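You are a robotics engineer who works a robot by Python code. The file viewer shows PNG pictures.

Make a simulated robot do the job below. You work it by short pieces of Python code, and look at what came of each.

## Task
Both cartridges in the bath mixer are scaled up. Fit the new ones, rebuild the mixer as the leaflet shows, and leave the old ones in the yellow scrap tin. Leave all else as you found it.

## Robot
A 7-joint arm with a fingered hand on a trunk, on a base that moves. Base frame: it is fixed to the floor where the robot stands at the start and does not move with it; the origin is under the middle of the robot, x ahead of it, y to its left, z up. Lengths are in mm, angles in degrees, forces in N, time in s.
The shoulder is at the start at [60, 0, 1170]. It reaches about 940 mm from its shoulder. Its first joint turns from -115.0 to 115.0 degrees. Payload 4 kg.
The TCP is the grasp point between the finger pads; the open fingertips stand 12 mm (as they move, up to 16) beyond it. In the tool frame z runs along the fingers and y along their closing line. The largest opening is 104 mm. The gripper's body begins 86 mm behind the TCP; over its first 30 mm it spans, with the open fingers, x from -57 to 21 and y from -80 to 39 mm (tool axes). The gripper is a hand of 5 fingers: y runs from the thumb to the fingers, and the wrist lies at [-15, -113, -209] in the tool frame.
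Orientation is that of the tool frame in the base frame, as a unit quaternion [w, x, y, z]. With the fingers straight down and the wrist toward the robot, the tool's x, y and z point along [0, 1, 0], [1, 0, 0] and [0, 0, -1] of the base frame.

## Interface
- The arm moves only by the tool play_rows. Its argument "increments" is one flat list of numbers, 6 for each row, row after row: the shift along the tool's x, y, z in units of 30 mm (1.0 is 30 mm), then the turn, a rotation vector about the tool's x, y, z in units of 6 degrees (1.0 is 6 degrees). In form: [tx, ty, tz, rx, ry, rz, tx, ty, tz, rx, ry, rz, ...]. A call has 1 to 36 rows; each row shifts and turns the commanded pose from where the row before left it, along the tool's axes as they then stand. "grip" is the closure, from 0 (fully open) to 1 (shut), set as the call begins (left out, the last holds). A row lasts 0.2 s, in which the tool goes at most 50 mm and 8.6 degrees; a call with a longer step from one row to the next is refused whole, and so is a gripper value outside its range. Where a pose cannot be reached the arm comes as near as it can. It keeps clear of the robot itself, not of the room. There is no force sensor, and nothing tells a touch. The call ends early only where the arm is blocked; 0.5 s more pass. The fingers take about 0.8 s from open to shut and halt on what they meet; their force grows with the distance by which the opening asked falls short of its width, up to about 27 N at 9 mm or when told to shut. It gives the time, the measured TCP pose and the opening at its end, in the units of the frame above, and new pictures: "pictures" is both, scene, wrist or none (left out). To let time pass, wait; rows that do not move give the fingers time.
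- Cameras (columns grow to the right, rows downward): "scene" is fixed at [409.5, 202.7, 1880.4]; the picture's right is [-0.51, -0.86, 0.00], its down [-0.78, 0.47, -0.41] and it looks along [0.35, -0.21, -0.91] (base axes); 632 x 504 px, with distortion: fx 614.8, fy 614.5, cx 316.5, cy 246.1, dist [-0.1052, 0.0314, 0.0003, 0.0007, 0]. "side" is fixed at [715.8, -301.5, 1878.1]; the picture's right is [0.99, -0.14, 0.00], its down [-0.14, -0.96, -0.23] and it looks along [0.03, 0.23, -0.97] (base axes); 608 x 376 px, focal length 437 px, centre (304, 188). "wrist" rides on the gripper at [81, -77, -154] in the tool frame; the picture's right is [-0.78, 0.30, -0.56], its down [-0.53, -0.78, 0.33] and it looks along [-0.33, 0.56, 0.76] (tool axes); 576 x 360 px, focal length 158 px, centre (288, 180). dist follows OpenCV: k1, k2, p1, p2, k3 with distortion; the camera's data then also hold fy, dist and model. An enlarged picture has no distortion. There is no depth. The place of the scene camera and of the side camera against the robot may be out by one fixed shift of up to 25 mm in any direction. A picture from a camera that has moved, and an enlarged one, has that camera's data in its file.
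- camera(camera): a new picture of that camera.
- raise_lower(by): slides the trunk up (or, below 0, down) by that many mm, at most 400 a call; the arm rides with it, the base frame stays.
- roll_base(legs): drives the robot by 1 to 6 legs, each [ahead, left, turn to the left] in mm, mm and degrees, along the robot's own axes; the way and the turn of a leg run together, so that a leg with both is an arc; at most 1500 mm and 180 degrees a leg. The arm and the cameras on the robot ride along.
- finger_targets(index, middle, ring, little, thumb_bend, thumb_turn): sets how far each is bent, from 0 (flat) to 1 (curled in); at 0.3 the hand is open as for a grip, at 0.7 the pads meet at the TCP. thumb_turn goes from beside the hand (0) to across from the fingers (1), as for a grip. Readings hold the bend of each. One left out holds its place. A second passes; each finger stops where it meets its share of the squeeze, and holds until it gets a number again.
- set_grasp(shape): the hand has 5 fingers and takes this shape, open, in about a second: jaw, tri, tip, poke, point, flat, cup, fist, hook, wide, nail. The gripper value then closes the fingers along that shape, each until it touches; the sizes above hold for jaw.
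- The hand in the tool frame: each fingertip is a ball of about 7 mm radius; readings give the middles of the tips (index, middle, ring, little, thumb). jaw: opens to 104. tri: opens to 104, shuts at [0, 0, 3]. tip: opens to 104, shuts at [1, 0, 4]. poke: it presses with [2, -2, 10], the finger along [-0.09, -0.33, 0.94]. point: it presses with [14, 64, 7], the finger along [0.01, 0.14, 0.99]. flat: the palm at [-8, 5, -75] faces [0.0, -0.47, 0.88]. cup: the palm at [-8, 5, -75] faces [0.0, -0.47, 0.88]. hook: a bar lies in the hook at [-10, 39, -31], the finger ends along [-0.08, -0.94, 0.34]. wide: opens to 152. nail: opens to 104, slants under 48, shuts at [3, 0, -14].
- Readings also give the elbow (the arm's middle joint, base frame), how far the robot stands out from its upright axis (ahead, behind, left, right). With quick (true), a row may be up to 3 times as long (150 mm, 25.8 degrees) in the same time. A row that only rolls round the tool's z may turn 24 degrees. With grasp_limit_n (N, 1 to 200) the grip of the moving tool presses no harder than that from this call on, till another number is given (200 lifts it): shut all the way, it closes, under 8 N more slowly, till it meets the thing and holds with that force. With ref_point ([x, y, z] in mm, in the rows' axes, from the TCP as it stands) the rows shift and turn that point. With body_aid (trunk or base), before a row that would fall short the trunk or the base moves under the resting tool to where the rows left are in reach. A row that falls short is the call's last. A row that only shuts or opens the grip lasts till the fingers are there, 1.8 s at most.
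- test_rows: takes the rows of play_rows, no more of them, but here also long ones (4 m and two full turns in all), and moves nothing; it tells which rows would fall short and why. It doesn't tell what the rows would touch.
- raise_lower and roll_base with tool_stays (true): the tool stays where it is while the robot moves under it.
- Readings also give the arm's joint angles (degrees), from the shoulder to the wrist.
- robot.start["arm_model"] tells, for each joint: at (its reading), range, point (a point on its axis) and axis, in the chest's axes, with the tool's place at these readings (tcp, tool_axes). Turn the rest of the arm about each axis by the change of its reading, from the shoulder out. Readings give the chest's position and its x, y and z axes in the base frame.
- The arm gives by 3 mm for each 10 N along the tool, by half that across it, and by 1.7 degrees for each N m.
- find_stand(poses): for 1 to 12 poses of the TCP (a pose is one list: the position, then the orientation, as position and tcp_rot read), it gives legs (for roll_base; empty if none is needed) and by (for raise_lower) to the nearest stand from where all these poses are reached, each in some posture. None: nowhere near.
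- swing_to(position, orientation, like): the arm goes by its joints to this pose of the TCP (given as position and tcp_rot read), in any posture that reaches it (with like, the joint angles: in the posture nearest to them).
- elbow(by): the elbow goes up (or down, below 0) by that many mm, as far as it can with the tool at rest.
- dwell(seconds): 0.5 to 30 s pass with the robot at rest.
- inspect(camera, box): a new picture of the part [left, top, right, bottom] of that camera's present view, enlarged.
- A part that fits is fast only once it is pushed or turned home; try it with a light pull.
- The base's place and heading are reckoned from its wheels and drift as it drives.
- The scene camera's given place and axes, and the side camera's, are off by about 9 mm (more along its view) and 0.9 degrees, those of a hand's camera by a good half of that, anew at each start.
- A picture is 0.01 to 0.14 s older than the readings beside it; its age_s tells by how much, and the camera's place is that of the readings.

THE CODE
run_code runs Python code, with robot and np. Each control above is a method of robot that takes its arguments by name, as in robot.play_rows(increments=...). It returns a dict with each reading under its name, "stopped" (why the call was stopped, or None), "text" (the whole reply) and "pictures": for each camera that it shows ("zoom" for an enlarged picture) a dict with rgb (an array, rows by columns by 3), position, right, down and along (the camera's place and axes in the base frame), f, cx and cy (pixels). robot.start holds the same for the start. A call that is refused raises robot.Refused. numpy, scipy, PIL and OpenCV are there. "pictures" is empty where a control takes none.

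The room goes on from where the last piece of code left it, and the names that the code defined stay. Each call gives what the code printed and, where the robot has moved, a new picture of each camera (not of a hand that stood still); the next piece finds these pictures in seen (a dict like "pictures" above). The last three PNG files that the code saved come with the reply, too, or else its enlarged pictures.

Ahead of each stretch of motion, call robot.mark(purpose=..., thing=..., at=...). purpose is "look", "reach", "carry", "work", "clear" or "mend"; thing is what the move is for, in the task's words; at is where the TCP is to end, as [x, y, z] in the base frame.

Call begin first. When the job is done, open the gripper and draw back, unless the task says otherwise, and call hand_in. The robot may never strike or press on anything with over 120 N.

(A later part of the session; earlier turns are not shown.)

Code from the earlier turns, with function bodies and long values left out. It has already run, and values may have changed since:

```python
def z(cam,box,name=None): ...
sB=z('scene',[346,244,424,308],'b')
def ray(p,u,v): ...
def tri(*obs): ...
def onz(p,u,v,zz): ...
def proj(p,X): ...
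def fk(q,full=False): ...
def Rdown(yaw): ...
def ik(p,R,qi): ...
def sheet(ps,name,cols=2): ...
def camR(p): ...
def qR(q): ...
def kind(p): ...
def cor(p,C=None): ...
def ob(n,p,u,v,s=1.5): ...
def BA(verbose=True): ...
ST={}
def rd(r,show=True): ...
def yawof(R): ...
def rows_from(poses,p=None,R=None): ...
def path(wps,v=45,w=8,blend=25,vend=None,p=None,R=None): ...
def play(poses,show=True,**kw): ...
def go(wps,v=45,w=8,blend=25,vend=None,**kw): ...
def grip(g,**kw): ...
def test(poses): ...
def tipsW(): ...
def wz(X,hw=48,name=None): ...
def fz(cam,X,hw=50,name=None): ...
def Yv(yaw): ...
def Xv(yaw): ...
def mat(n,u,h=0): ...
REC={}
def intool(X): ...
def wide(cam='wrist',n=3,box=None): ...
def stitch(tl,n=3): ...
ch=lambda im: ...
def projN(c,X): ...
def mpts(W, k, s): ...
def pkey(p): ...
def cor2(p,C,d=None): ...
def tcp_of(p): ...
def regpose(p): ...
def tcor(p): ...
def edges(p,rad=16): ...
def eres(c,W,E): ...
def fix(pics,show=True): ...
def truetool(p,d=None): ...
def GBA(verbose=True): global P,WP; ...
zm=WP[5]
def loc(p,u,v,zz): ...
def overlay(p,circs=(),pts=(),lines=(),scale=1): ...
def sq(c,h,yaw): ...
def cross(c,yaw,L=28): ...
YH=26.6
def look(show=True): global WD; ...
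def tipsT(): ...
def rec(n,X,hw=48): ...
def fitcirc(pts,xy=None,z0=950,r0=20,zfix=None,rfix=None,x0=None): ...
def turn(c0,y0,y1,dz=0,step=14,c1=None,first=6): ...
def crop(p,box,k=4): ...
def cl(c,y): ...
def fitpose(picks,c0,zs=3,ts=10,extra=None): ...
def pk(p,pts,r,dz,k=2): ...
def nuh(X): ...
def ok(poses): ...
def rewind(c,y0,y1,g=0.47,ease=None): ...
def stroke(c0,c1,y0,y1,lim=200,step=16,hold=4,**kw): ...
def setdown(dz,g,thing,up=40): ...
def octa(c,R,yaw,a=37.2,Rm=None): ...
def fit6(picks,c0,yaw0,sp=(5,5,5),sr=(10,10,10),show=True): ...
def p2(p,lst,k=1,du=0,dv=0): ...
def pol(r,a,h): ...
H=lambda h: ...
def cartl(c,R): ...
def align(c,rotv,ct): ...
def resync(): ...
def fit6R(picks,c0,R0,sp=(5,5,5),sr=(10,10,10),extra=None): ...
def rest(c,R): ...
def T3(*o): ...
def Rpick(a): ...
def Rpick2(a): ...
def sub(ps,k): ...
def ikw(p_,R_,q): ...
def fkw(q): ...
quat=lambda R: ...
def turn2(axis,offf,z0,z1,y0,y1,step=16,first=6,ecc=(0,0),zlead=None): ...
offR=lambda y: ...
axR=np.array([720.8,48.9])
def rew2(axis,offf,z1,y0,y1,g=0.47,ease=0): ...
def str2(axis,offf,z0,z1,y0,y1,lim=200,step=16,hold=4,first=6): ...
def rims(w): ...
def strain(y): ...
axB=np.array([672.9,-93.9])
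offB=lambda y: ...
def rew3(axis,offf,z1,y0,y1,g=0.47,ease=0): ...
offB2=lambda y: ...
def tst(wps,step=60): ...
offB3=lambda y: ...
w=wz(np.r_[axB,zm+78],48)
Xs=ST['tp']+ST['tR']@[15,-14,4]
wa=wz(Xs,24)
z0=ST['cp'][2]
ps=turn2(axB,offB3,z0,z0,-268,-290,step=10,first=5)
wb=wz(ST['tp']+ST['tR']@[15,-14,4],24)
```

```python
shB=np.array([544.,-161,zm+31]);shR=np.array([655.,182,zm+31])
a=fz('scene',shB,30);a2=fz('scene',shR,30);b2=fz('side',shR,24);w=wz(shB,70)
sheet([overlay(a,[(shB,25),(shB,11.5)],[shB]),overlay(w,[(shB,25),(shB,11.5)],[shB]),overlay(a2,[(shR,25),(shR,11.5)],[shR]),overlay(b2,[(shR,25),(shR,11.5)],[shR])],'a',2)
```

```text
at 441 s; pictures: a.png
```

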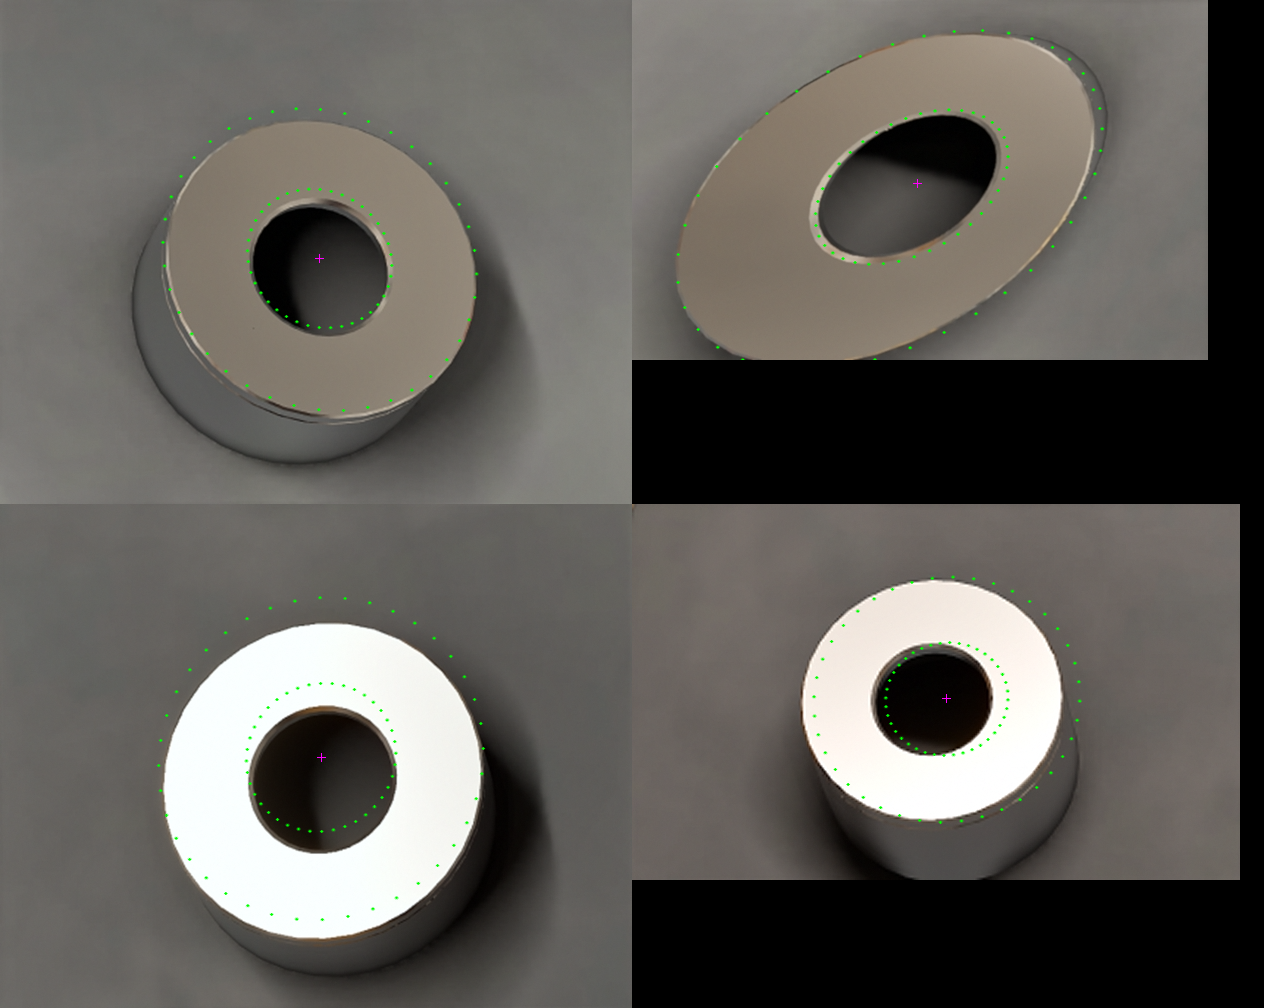

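```python
shB=loc(a,321,267,zm+31);r1=loc(a2,323,276,zm+31);r2=loc(b2,300,196,zm+31);shR=(r1+r2)/2;print(shB,r1,r2)
robot.mark(purpose='clear',thing='blue side brass nut',at=[674,-93.5,1008])
c=ST['cp'].copy()
play([(c,Rdown(71))]*2,grip=0.42,show=False)
robot.mark(purpose='reach',thing='blue side shroud',at=[shB[0],shB[1],zm+22.5])
off=np.array([1.2,1.0,-0.5])
tgt=np.array([shB[0],shB[1],zm+52])+off
ps=path([([c[0],c[1],1018],71),([tgt[0]+8,tgt[1]+4,1000],64),(tgt,62)],v=38,w=8,blend=25)
ok(ps);play(ps,grip=0.33)
look()
w=wz(shB,48)
sheet([overlay(w,[(shB,25),(shB,11.5)],[shB]+list(tipsT()[[0,1,4]]))],'a',1)
```

```text
[ 542.59 -160.34  903.16] [651.6  183.36 903.16] [652.29 182.06 903.16]
t 444.8 stop None p [ 544.2 -156.7  921.5] yaw 62.3 tilt [0.17 0.2 ] w 68.9 cmd [ 543.79 -159.34  923.66]
  tips [[9.1, 41.7, 4.0], [-9.3, 41.2, 3.6], [-24.8, -6.2, -56.3], [-36.1, -7.9, -61.7], [0.6, -43.2, 2.7]] bend [0.43, 0.43, 0.95, 0.96, 0.44, 0.99]
  q [78.9, 77.4, 71.0, 99.9, 139.5, -58.0, 98.2] elbow [176.5, -256.4, 1253.7] chest [163.7, 98.0, 1177.0]
fix [ 0.02 -0.81 -2.13  0.2  -0.06  0.02] sd [0.23 0.67 0.7  0.05 0.06 0.02] n [151  49   0  96   0   0  20   9] med 0.12224485831465504
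true [ 543.09 -158.83  920.4 ] cmd-true [ 0.69 -0.51  3.26] yaw 62.52 tilt [ 0.34 -0.09]
at 445 s; pictures: scene, wrist, side, a.png
```

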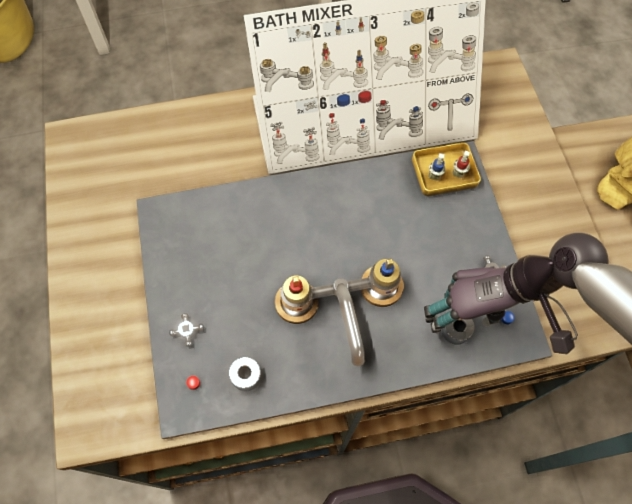

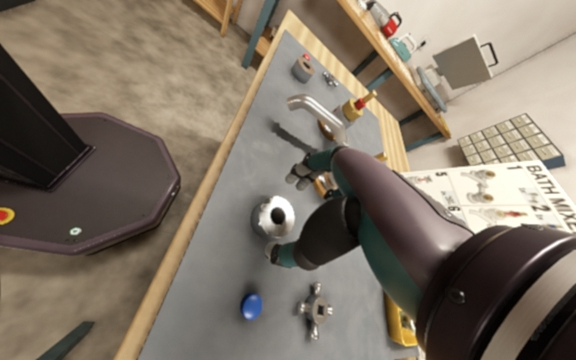

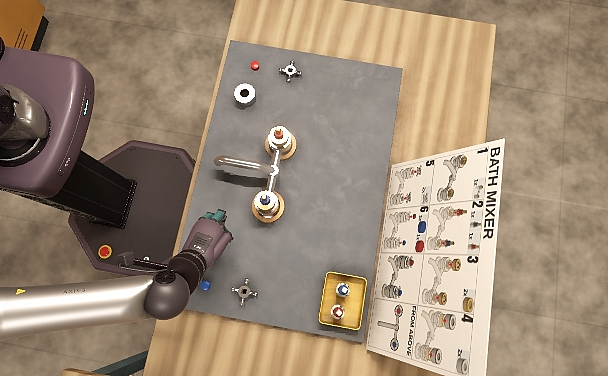

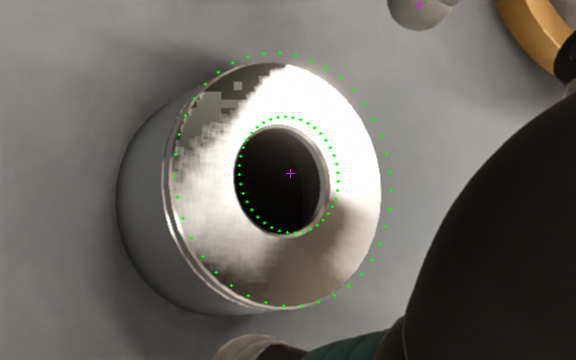

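```python
look()
w=wz(shB,48)
sheet([overlay(w,[(shB,25),(shB,11.5)],[shB],scale=2)],'a',1)
a=fz('scene',shB+[0,0,10],44);b=fz('side',shB+[0,0,10],36)
sheet([overlay(a,[(shB,25)],pts=tipsT()[[0,1,4]]),overlay(b,[(shB,25)],pts=tipsT()[[0,1,4]])],'b',2)
```

```text
fix [ 0.02 -0.8  -2.13  0.2  -0.06  0.02] sd [0.23 0.67 0.7  0.05 0.06 0.02] n [151  49   0  92   0   0  20   9] med 0.1178637795500826
true [ 543.1  -158.83  920.4 ] cmd-true [ 0.69 -0.51  3.26] yaw 62.52 tilt [ 0.34 -0.09]
at 445 s; pictures: a.png, b.png
```

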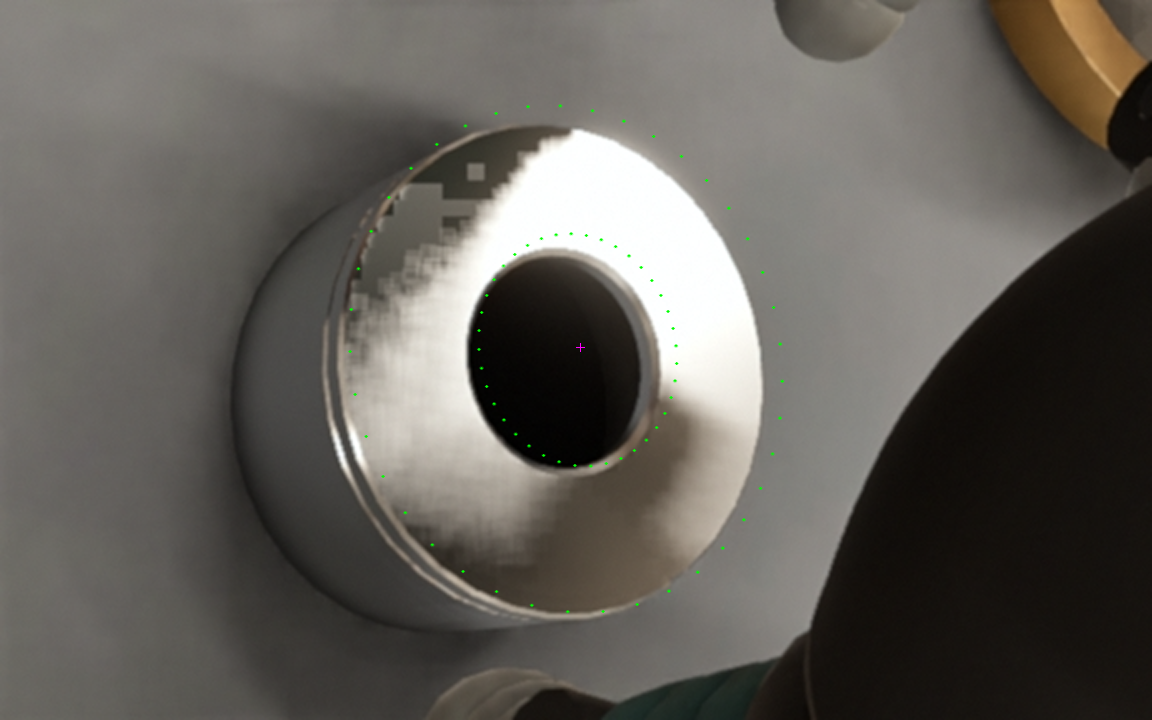

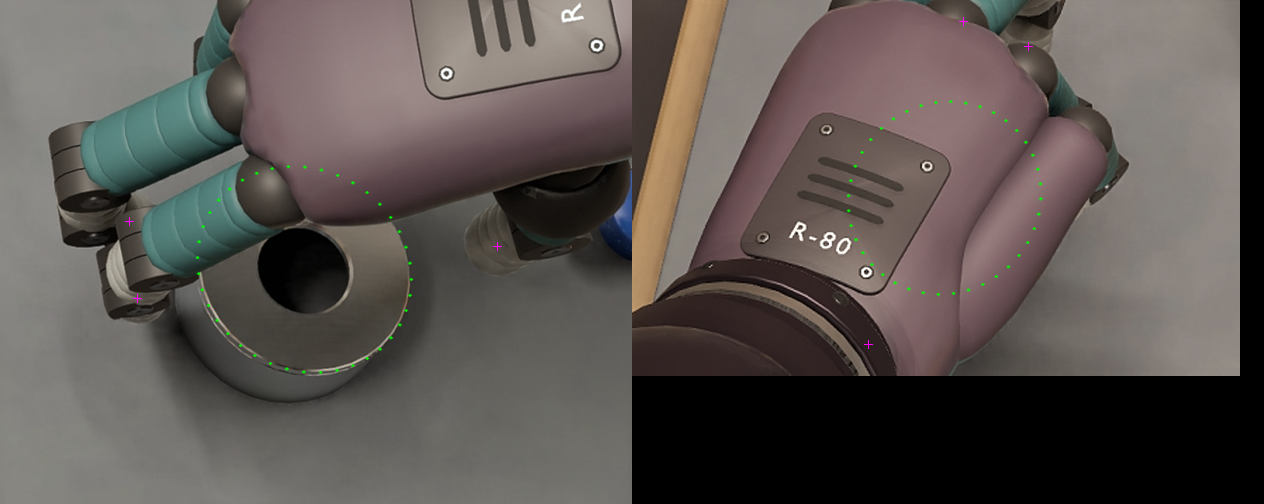

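```python
outer=[(575,129),(650,165),(715,240),(753,330),(762,400),(745,500),(700,565),(640,603),(560,615),(480,590),(400,520),(356,440),(342,350),(360,255),(400,188),(470,138)]
cS,RS=fitpose(pk(w,outer,24.4,0),shB,zs=3,ts=.2)
print(fitcirc([(a,u,v) for u,v in [(410,275),(398,235),(395,335),(350,366),(300,371),(240,347),(205,300)]],zfix=zm+31,x0=shB[:2]))
print(cS-shB)
```

```text
centre [ 542.56 -161.26  900.28] h 28.1 in tool [-0.68 -2.52 20.11] tilt [-0.22  0.1 ] axis in tool (deg) [0.08 0.58] sd [0.28 0.11 0.46 0.19 0.19] res [ 0.19 -0.1  -0.6  -0.37 -0.01  0.62  0.43  0.08 -0.19 -0.4  -0.36  0.01
  0.08  0.1   0.16  0.16]
(24.85, 31.0, array([ 542.28, -160.03]), array([ 0.07, -0.23,  0.43, -0.19, -0.3 ,  0.14,  0.08]))
[-0.03 -0.92 -2.88]
at 445 s; pictures: none, as the robot has not moved
```

```python
g=ST['cp']+ST['cR']@[-0.9,-1.6,28.4]
go([(g,None)],v=16,show=False)
play([(ST['cp'],ST['cR'])]*4,grip=1.0,grasp_limit_n=12)
robot.mark(purpose='carry',thing='blue side shroud',at=[axB[0],axB[1],zm+77])
c=ST['cp'].copy()
ps=path([(c+[0,0,40],62),([c[0]+45,c[1]+22,1028],55),([axB[0]+1.2,axB[1]+0.8,1024],45)],v=34,w=8,blend=30)
ok(ps);play(ps)
look()
cS=ST['tp']+[0,0,8.5]
w=wz(cS-[0,0,15],52);a=fz('scene',cS-[0,0,22],34)
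C=[(cS,24.4),(np.r_[axB,zm+92],10.2),(np.r_[axB,zm+77],20.7)]
sheet([overlay(w,C,lines=sq([672.9,-93.9,zm+115.5],4.5,-18.3),scale=2)],'a',1)
sheet([overlay(a,C,lines=sq([672.9,-93.9,zm+115.5],4.5,-18.3),scale=2)],'b',1)
```

```text
t 447.9 stop None p [ 543.7 -160.2  894.2] yaw 62.2 tilt [0. 0.] w 41.1 cmd [ 543.83 -161.18  895.26]
  tips [[9.0, 27.1, 3.4], [-8.4, 28.2, 4.2], [-25.4, -7.8, -63.1], [-36.4, -6.5, -68.0], [0.0, -29.7, 3.1]] bend [0.54, 0.54, 1.0, 1.0, 0.55, 1.0]
  q [78.3, 79.3, 69.0, 98.9, 138.3, -56.8, 96.9] elbow [178.1, -259.9, 1236.3] chest [163.6, 100.2, 1170.7]
t 450.3 stop None p [ 674.6  -91.9 1021. ] yaw 45.2 tilt [-0.04 -0.11] w 40.8 cmd [ 674.1  -93.1 1024. ]
  tips [[9.0, 27.1, 3.4], [-8.4, 28.2, 4.2], [-24.7, -3.4, -66.4], [-37.5, -5.9, -71.0], [0.0, -29.7, 3.1]] bend [0.54, 0.54, 1.0, 1.0, 0.55, 1.0]
  q [62.9, 65.1, 77.2, 95.8, 142.6, -48.4, 129.6] elbow [268.6, -232.0, 1315.2] chest [164.5, 98.7, 1169.5]
fix [ 0.42 -0.99  0.57  0.04 -0.01  0.03] sd [0.23 0.38 0.39 0.06 0.05 0.02] n [126  44   0 154  10   7   8  23] med 0.08095984260669573
true [ 673.53  -93.38 1022.98] cmd-true [0.57 0.28 1.02] yaw 45.31 tilt [-0.19 -0.12]
at 450 s; pictures: scene, wrist, side, a.png, b.png
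```

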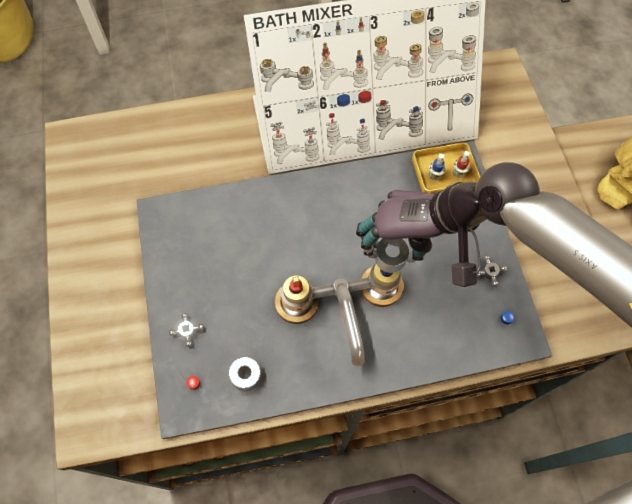

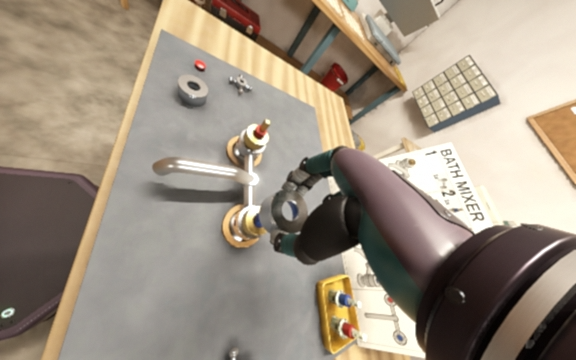

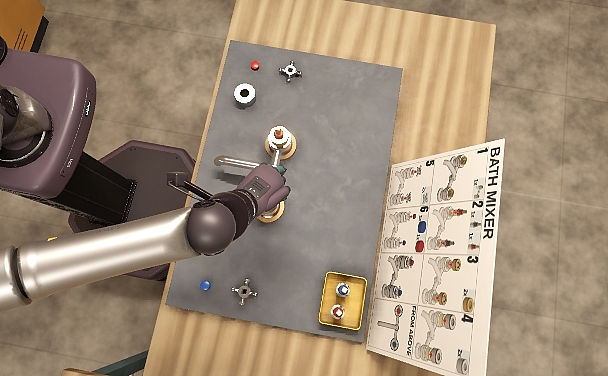

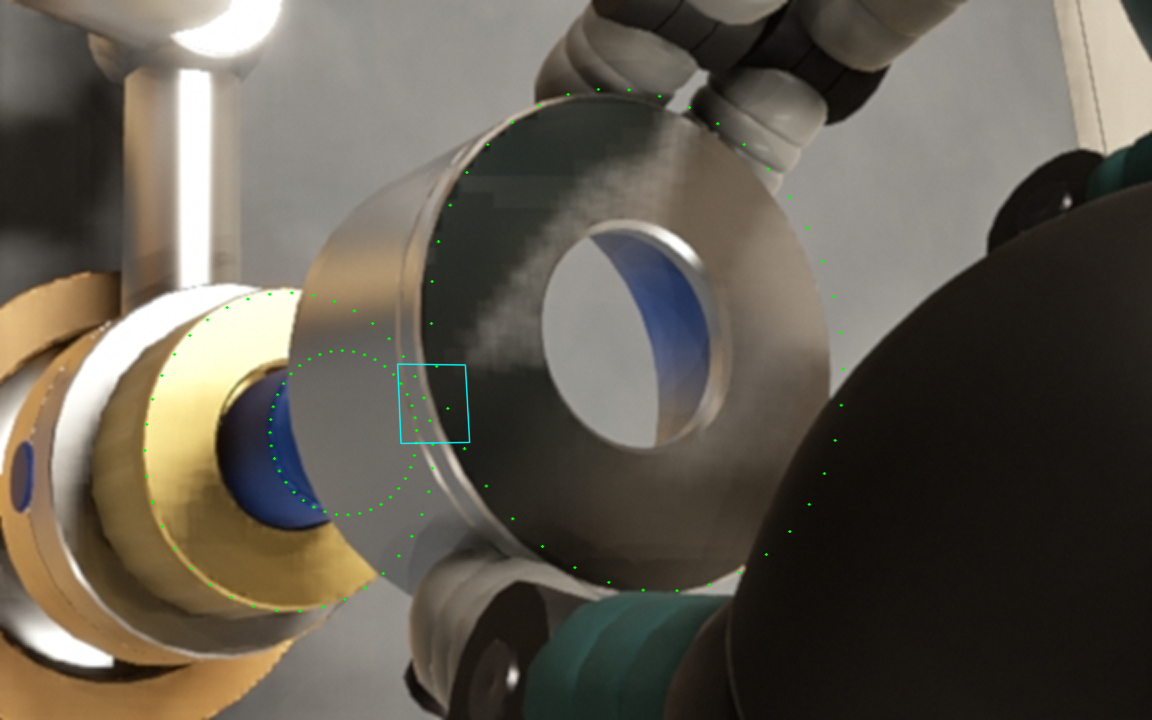

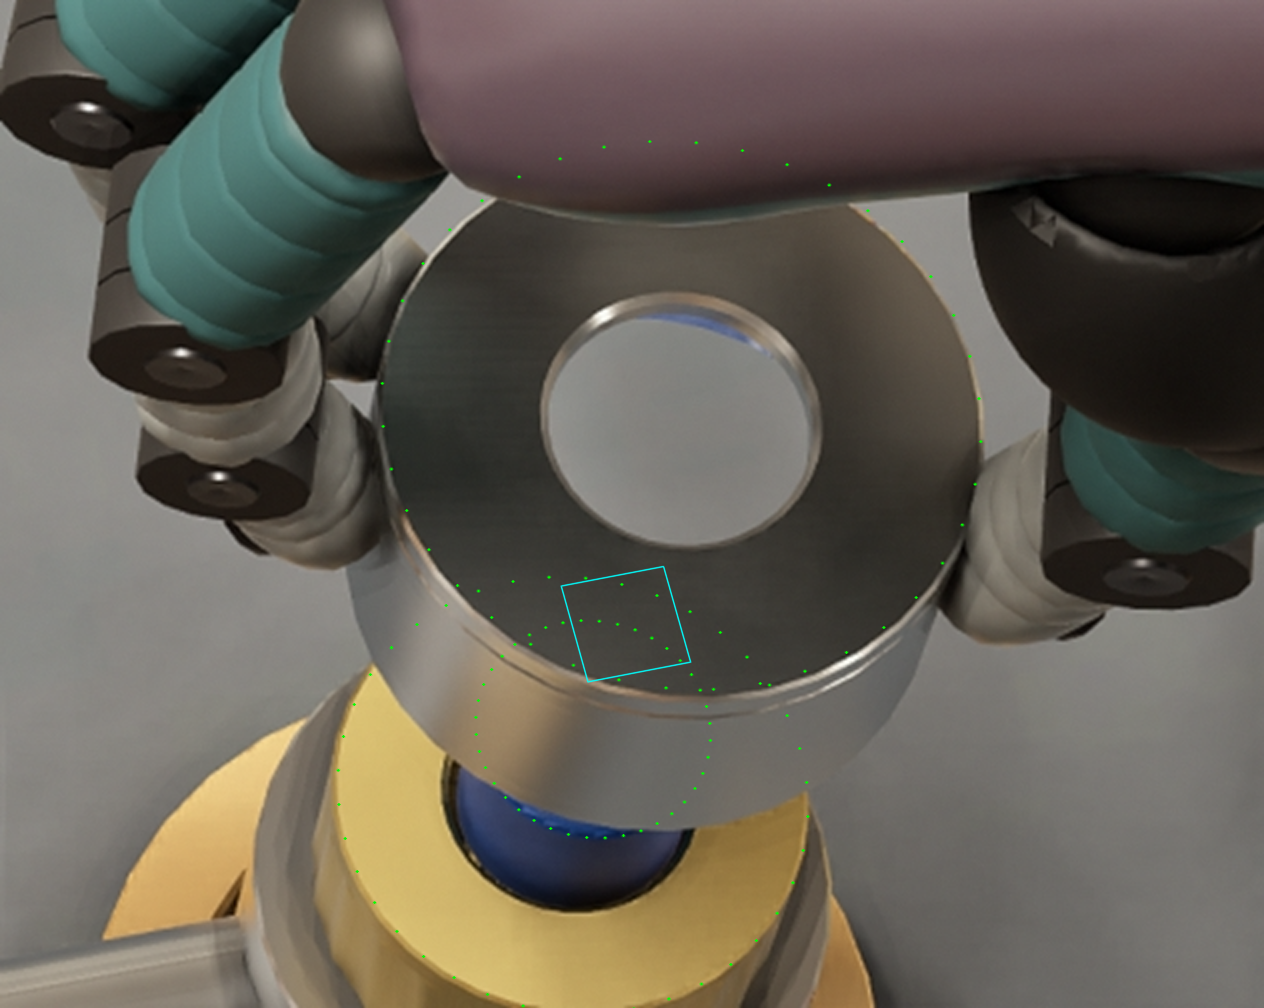

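```python
wo=[(600,96),(680,112),(750,165),(800,245),(828,340),(826,400),(740,575),(660,591),(600,582),(520,535),(450,440),(421,330),(428,240),(470,160),(530,112)]
so=[(850,205),(920,270),(970,360),(980,440),(960,540),(900,620),(800,678),(700,696),(600,682),(500,628),(420,535),(383,420),(400,305),(450,230)]
cS,RS=fitpose(pk(w,wo,24.4,0)+pk(a,so,24.4,0),cS,zs=3)
eS=ST['tR'].T@(cS-ST['tp'])
```

```text
centre [ 673.42  -93.53 1029.87] h 157.7 in tool [-0.05 -0.2  -6.89] tilt [0.06 0.7 ] axis in tool (deg) [-0.75  0.4 ] sd [0.14 0.08 0.24 0.43 0.36] res [-0.14  0.22  0.18 -0.21 -0.06 -0.51  0.53 -0.26 -0.29 -0.2   0.05  0.27
  0.4   0.07 -0.09  0.18  0.09  0.18 -0.02  0.14  0.02 -0.07  0.03  0.08
 -0.2  -0.36 -0.1   0.33  0.5 ]
at 450 s; pictures: none, as the robot has not moved
```

```python
cp,cR=align(cS,[0,0,0],[axB[0],axB[1],zm+85.3])
go([(np.r_[cp[:2],ST['cp'][2]-12],None),(cp,None)],v=18,blend=6,vend=6)
look()
c1=ST['tp']+ST['tR']@eS;print(c1,c1[2]-zm)
w=wz(c1-[0,0,8],52);a=fz('scene',c1-[0,0,8],34)
C=[(np.r_[axB,zm+86],24.4),(np.r_[axB,zm+92],10.2)]
sheet([overlay(w,C,lines=sq([672.9,-93.9,zm+115.5],4.5,-18.3)),overlay(a,C,lines=sq([672.9,-93.9,zm+115.5],4.5,-18.3)),REC['shrB']['w']],'a',2)
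```

```text
t 451.7 stop None p [673.3 -92.4 950.5] yaw 45.2 tilt [-0.15 -0.06] w 40.8 cmd [673.58 -93.47 951.59]
  tips [[9.0, 27.1, 3.4], [-8.4, 28.2, 4.2], [-24.7, -3.4, -66.4], [-37.5, -5.9, -71.0], [0.0, -29.7, 3.1]] bend [0.54, 0.54, 1.0, 1.0, 0.55, 1.0]
  q [61.0, 71.0, 70.4, 96.9, 138.2, -41.5, 127.5] elbow [283.1, -241.3, 1283.9] chest [164.6, 98.6, 1169.5]
fix [-0.67 -0.92  0.54  0.03 -0.01  0.04] sd [0.14 0.26 0.27 0.04 0.04 0.02] n [105  53   0 131  11   1   4  23] med 0.08307985252325303
true [672.18 -93.66 950.34] cmd-true [1.4  0.18 1.25] yaw 45.41 tilt [-0.2  -0.16]
[672.06 -93.81 957.23] 85.06490264347997
at 452 s; pictures: scene, wrist, side, a.png
```

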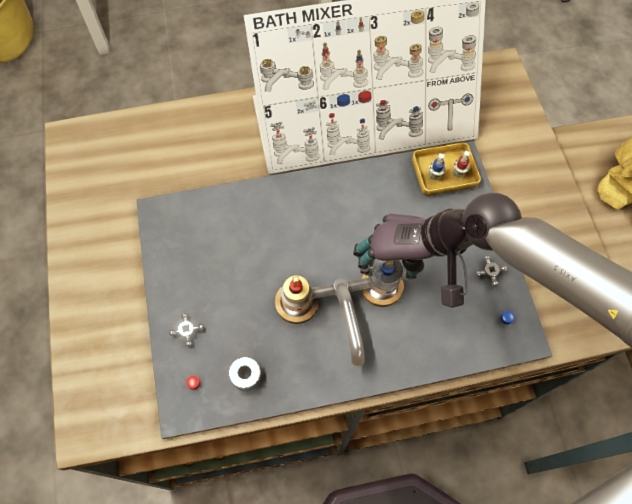

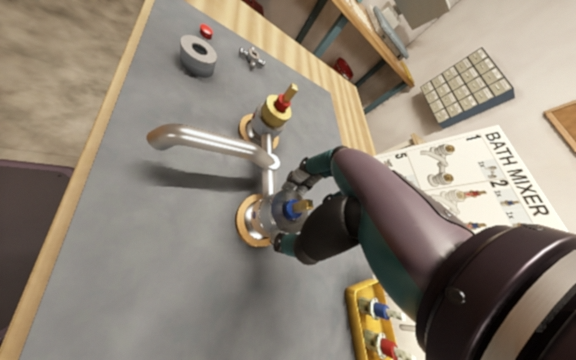

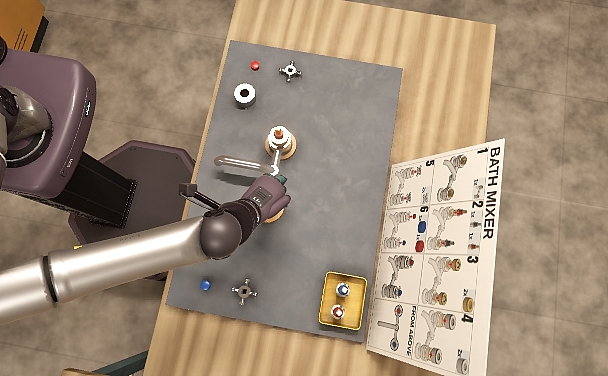

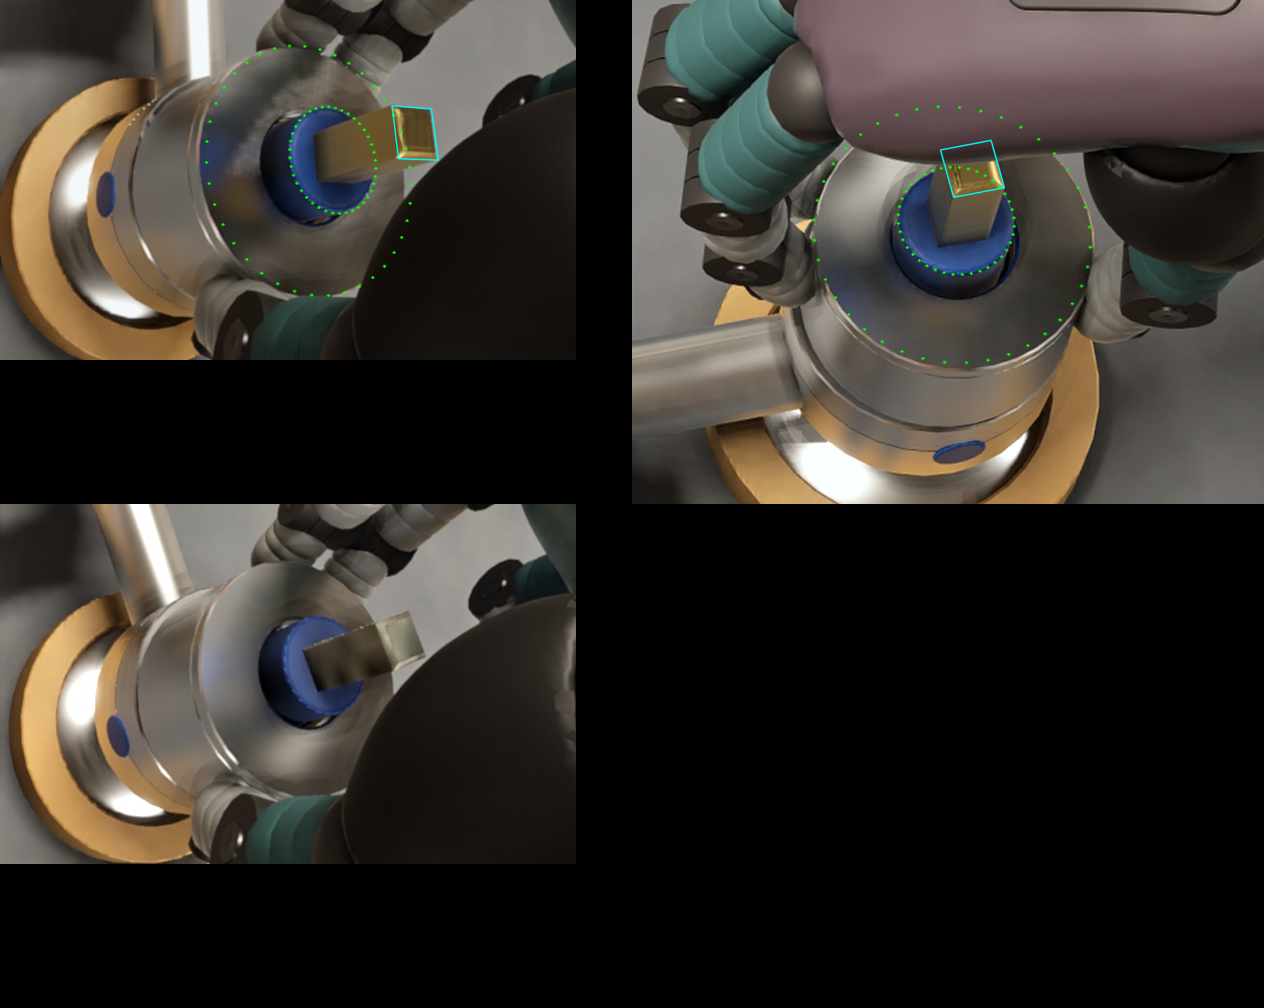

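```python
robot.mark(purpose='work',thing='blue side shroud',at=[axB[0],axB[1],949.5])
play([(ST['cp']+[0.6,0,-2.6],ST['cR'])])
look()
c1=ST['tp']+ST['tR']@eS;print(c1,c1[2]-zm)
w2=wz(np.r_[axB,zm+77],52);a2=fz('scene',np.r_[axB,zm+77],34)
sheet([w2,a2,w,a],'a',2)
```

```text
t 451.9 stop None p [673.3 -92.4 950.4] yaw 45.2 tilt [-0.19 -0.17] w 40.8 cmd [674.18 -93.47 948.99]
  tips [[9.0, 27.1, 3.4], [-8.4, 28.2, 4.2], [-24.7, -3.4, -66.4], [-37.5, -5.9, -71.0], [0.0, -29.7, 3.1]] bend [0.54, 0.54, 1.0, 1.0, 0.55, 1.0]
  q [61.0, 71.0, 70.4, 96.9, 138.2, -41.5, 127.5] elbow [283.1, -241.3, 1283.9] chest [164.4, 98.7, 1169.5]
fix [-0.69 -0.9   0.58  0.02  0.    0.05] sd [0.14 0.25 0.27 0.04 0.04 0.02] n [105  52   0 132  11   1   4  23] med 0.08603738997846677
true [672.17 -93.66 950.27] cmd-true [ 2.01  0.19 -1.28] yaw 45.40 tilt [-0.2  -0.19]
[672.04 -93.81 957.16] 84.9941398877396
at 452 s; pictures: scene, wrist, side, a.png
```

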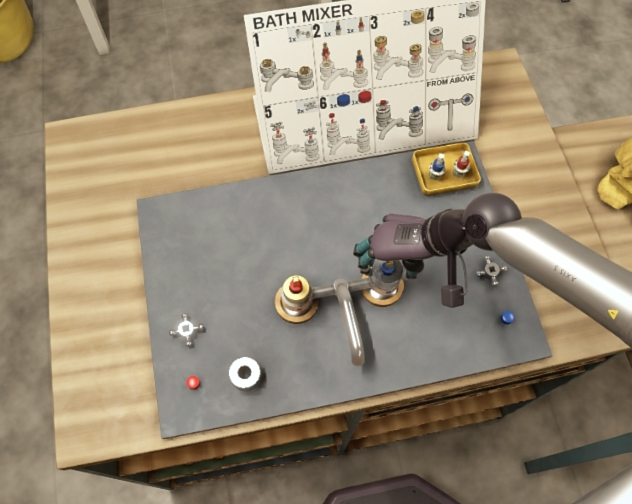

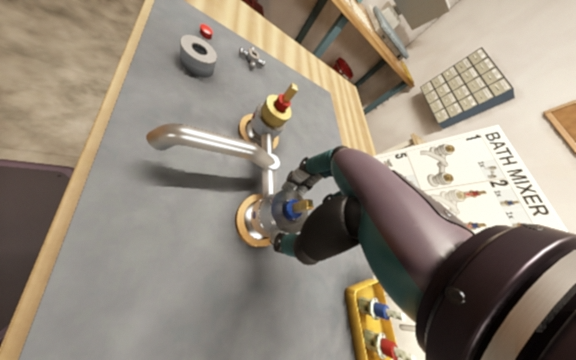

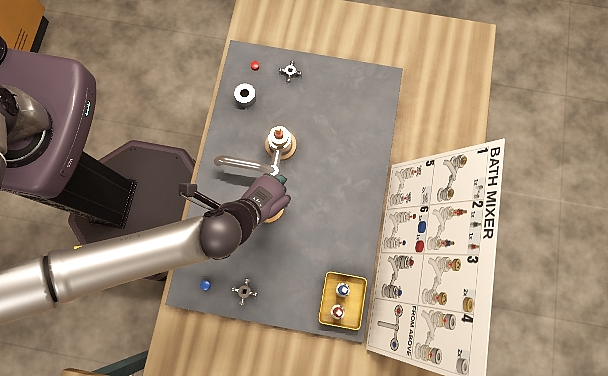

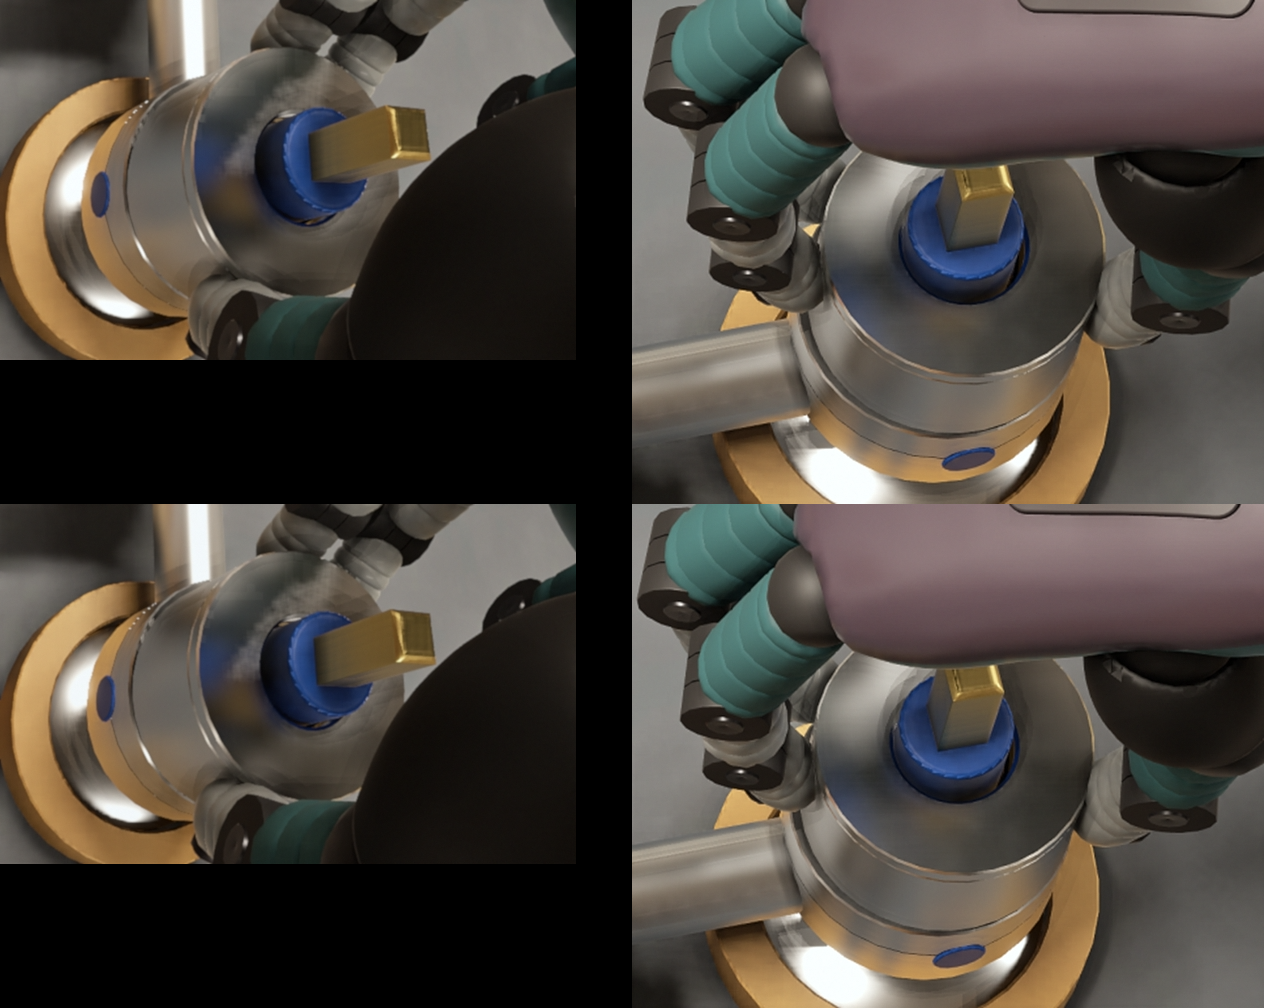

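```python
r=robot.camera(camera='wrist');print(r['text'][:400])
if 'position' in r: rd(r)
look()
c1=ST['tp']+ST['tR']@eS;print(c1,c1[2]-zm)
c=ST['cp']
tst([(c,45),(c+[0,0,68],45),([660,120,1015],26.6),([shR[0],shR[1],zm+52],26.6),([shR[0],shR[1],zm+22],26.6),([shR[0],shR[1],1020],26.6),([721,49,1024],26.6),([721,49,949],26.6)],30)
```

```text
taken
fix [-0.68 -0.9   0.59  0.02  0.    0.05] sd [0.14 0.25 0.27 0.04 0.04 0.02] n [105  53   0 129  11   1   4  23] med 0.0804281591463693
true [672.17 -93.66 950.27] cmd-true [ 2.01  0.19 -1.28] yaw 45.40 tilt [-0.2  -0.19]
[672.04 -93.81 957.16] 84.99817261905537
7 every row is in reach
at 452 s; pictures: scene, wrist, side, 1508_zoom.png, 1509_zoom.png, 1510_zoom.png
```

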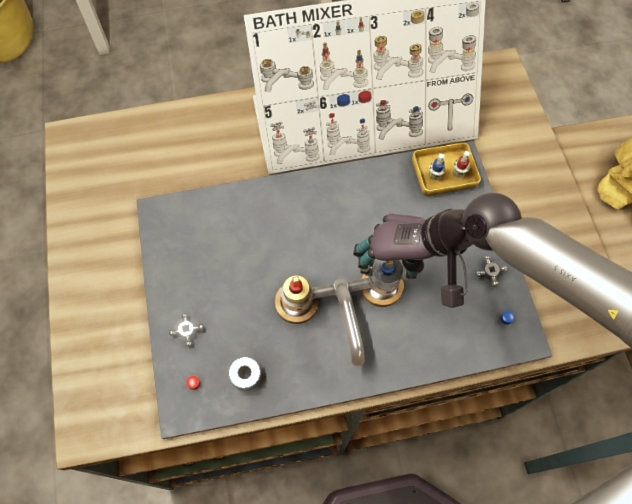

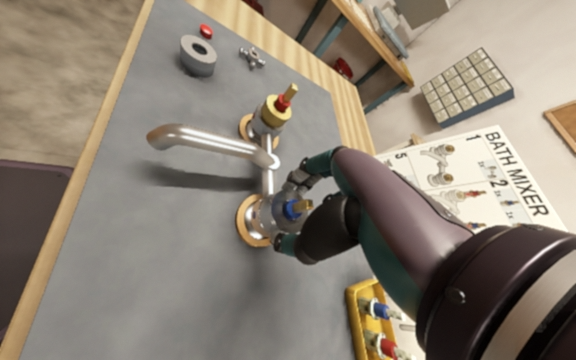

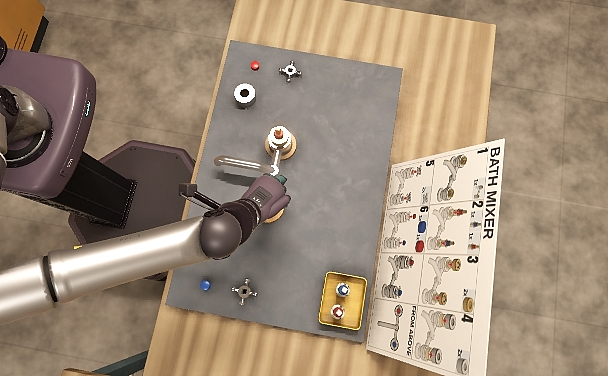

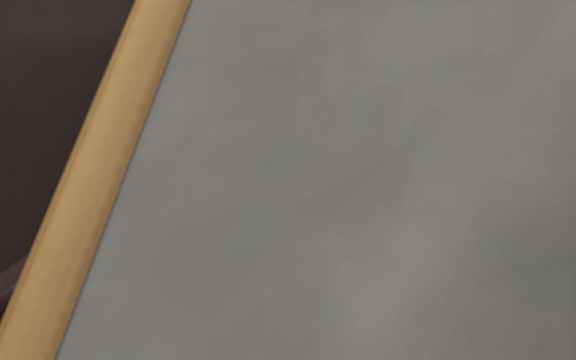

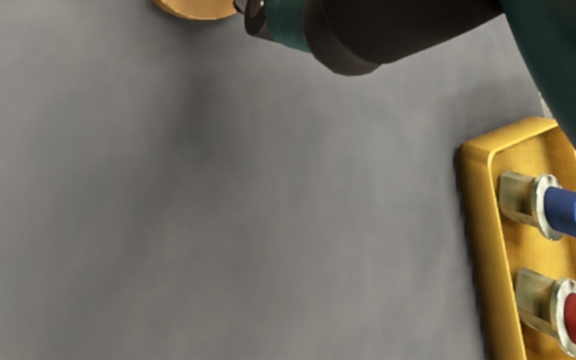

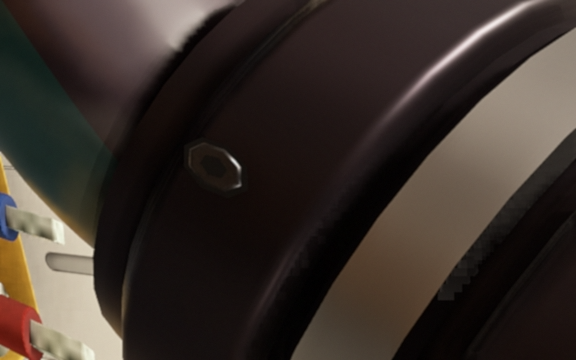

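```python
play([(ST['cp'],ST['cR'])]*2)
look();c1=ST['tp']+ST['tR']@eS;print(c1,c1[2]-zm)
assert c1[2]-zm<85.6
robot.mark(purpose='clear',thing='blue side shroud',at=[674,-93.5,1015])
c=ST['cp']+[-0.5,0,2]
play([(c,ST['cR'])]*3,grip=0.33,show=False)
robot.mark(purpose='reach',thing='red side shroud',at=[shR[0],shR[1],zm+23])
tgt=np.array([shR[0],shR[1],zm+52])+[1.2,1.0,0]
ps=path([([c[0],c[1],1022],45),([660,110,1015],30),([tgt[0]+1,tgt[1]-4,975],YH),(tgt,YH)],v=42,w=8,blend=30)
ok(ps);play(ps)
look()
w=wz(shR,48)
a2=fz('scene',np.r_[axB,zm+77],34)
sheet([overlay(w,[(shR,24.4),(shR,11.5)],[shR]+list(tipsT()[[0,1,4]])),a2,sB if isinstance(sB,dict) else a2],'a',2)
```

```text
t 452.4 stop None p [673.3 -92.4 950.1] yaw 45.2 tilt [-0.19 -0.17] w 41.1 cmd [674.18 -93.47 948.99]
  tips [[9.0, 27.1, 3.4], [-8.4, 28.2, 4.2], [-24.7, -3.4, -66.4], [-37.5, -5.9, -71.0], [0.0, -29.7, 3.1]] bend [0.54, 0.54, 1.0, 1.0, 0.55, 1.0]
  q [61.0, 71.1, 70.4, 96.9, 138.1, -41.4, 127.5] elbow [283.1, -241.3, 1283.9] chest [164.1, 98.8, 1169.6]
fix [-1.54  0.92 -0.12  0.09  0.06  0.02] sd [0.14 0.26 0.27 0.05 0.04 0.02] n [105  53   0 130  11   1   4  23] med 0.0801752058899155
true [672.21 -93.68 949.99] cmd-true [ 1.97  0.21 -0.99] yaw 45.39 tilt [-0.2  -0.25]
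[672.08 -93.83 956.87] 84.70969579307427
t 457.3 stop None p [651.8 185.4 923.1] yaw 26.7 tilt [-0.2   0.12] w 70.2 cmd [653.14 183.71 924.16]
  tips [[8.3, 42.2, 4.2], [-8.1, 41.3, 4.5], [-24.8, -8.1, -56.0], [-36.5, -8.1, -61.9], [-0.2, -43.5, 3.5]] bend [0.43, 0.43, 0.95, 0.96, 0.43, 0.99]
  q [-8.9, 36.6, 18.6, 121.8, 164.0, 11.6, 172.2] elbow [425.6, 46.4, 1449.6] chest [164.9, 100.2, 1170.4]
fix [-0.44 -0.52 -0.86  0.11  0.03  0.01] sd [0.19 0.54 0.33 0.15 0.06 0.05] n [ 64  15   0 159   5   0   9  13] med 0.1478534305010472
true [651.56 184.01 924.14] cmd-true [ 1.58 -0.3   0.02] yaw 26.84 tilt [-0.32  0.02]
at 457 s; pictures: scene, wrist, side, a.png
```

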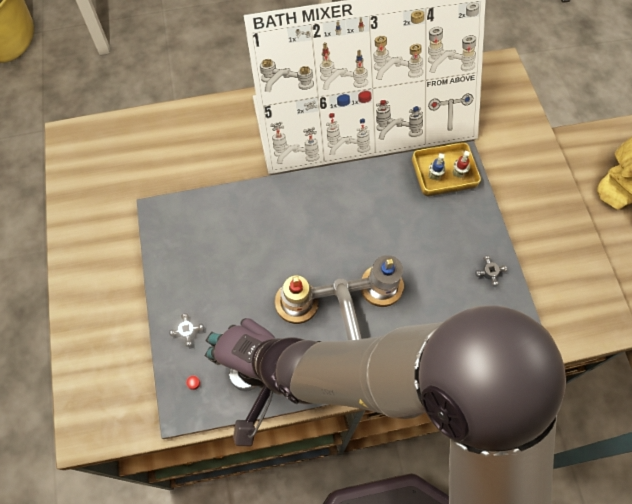

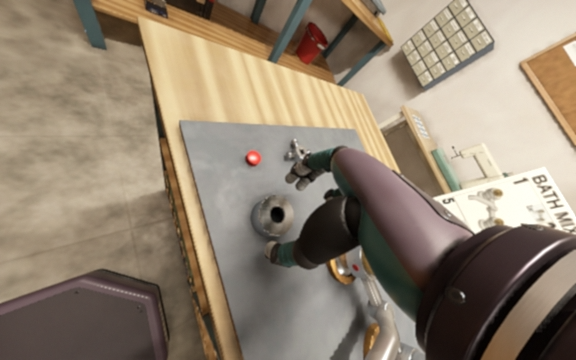

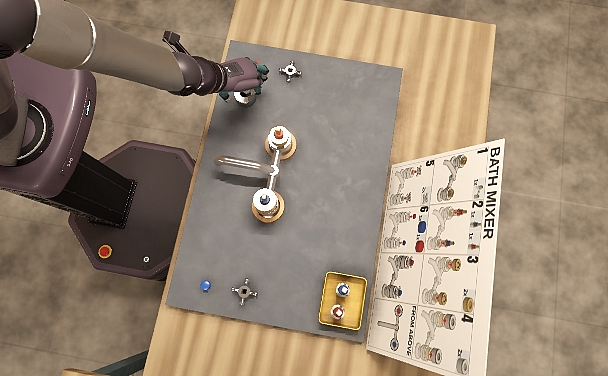

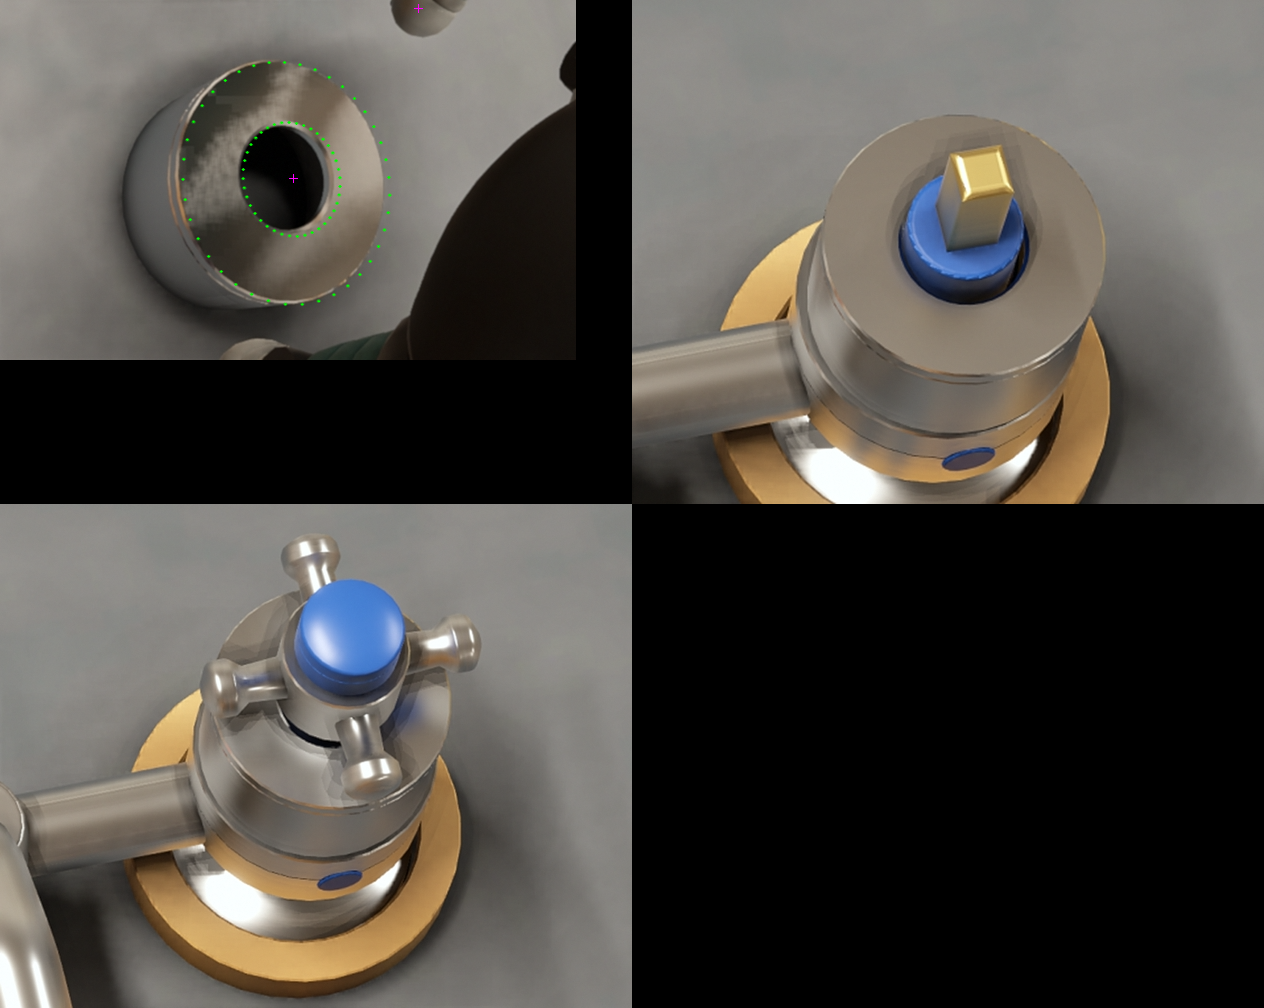

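```python
off=ST['cp']-ST['tp']
shR2=loc(w,285,176,zm+30);print(shR2)
gp=np.r_[(shR2[:2]+shR[:2])/2,zm+22.8]+Yv(40)*0.3+off
ps=path([(gp,40)],v=14,w=6);ok(ps);play(ps,show=False)
play([(ST['cp'],ST['cR'])]*4,grip=1.0,grasp_limit_n=12)
robot.mark(purpose='carry',thing='red side shroud',at=[axR[0],axR[1],zm+77])
c=ST['cp'].copy()
ps=path([(c+[0,0,40],42),([c[0]+22,c[1]-45,1028],45),([axR[0]+1.4,axR[1]+0.3,1023],45)],v=34,w=8,blend=30)
ok(ps);play(ps)
look()
cS=ST['tp']+[0,0,7]
w=wz(cS-[0,0,15],52);a=fz('scene',cS-[0,0,22],34)
C=[(cS,24.4),(np.r_[axR,zm+92],10.2),(np.r_[axR,zm+77],20.7)]
sheet([overlay(w,C,lines=sq([axR[0],axR[1],zm+115.5],4.5,-18.3),scale=2)],'a',1)
sheet([overlay(a,C,lines=sq([axR[0],axR[1],zm+115.5],4.5,-18.3),scale=2)],'b',1)
```

```text
[651.29 183.83 902.16]
t 460.7 stop None p [651.5 185.  893.8] yaw 39.8 tilt [-0.1   0.05] w 40.6 cmd [653.43 183.16 894.99]
  tips [[8.7, 26.2, 3.8], [-9.4, 26.2, 4.7], [-25.5, -5.9, -63.7], [-34.9, -7.5, -68.0], [0.0, -31.9, 3.4]] bend [0.56, 0.55, 1.0, 1.0, 0.55, 1.0]
  q [4.1, 46.0, 29.6, 118.4, 148.0, 9.0, 166.9] elbow [454.0, -15.6, 1410.7] chest [165.1, 100.0, 1170.4]
t 463.1 stop None p [ 720.4   49.7 1021.1] yaw 45.2 tilt [0.04 0.11] w 39.9 cmd [ 722.2   49.2 1023. ]
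  tips [[9.4, 24.3, 4.0], [-9.4, 26.2, 4.7], [-25.5, -3.8, -65.8], [-36.7, -5.8, -70.9], [0.0, -31.9, 3.4]] bend [0.56, 0.55, 1.0, 1.0, 0.55, 1.0]
  q [43.6, 55.5, 68.9, 100.0, 145.9, -33.9, 144.2] elbow [355.4, -172.8, 1370.6] chest [165.3, 99.7, 1170.4]
fix [-1.57  0.08  1.01  0.08  0.02 -0.01] sd [0.21 0.35 0.2  0.07 0.05 0.03] n [ 90  19   0 160  14   5  23  19] med 0.11390726666679112
true [ 719.52   49.31 1022.3 ] cmd-true [ 2.68 -0.11  0.7 ] yaw 45.35 tilt [ 0.02 -0.08]
at 463 s; pictures: scene, wrist, side, a.png, b.png
```

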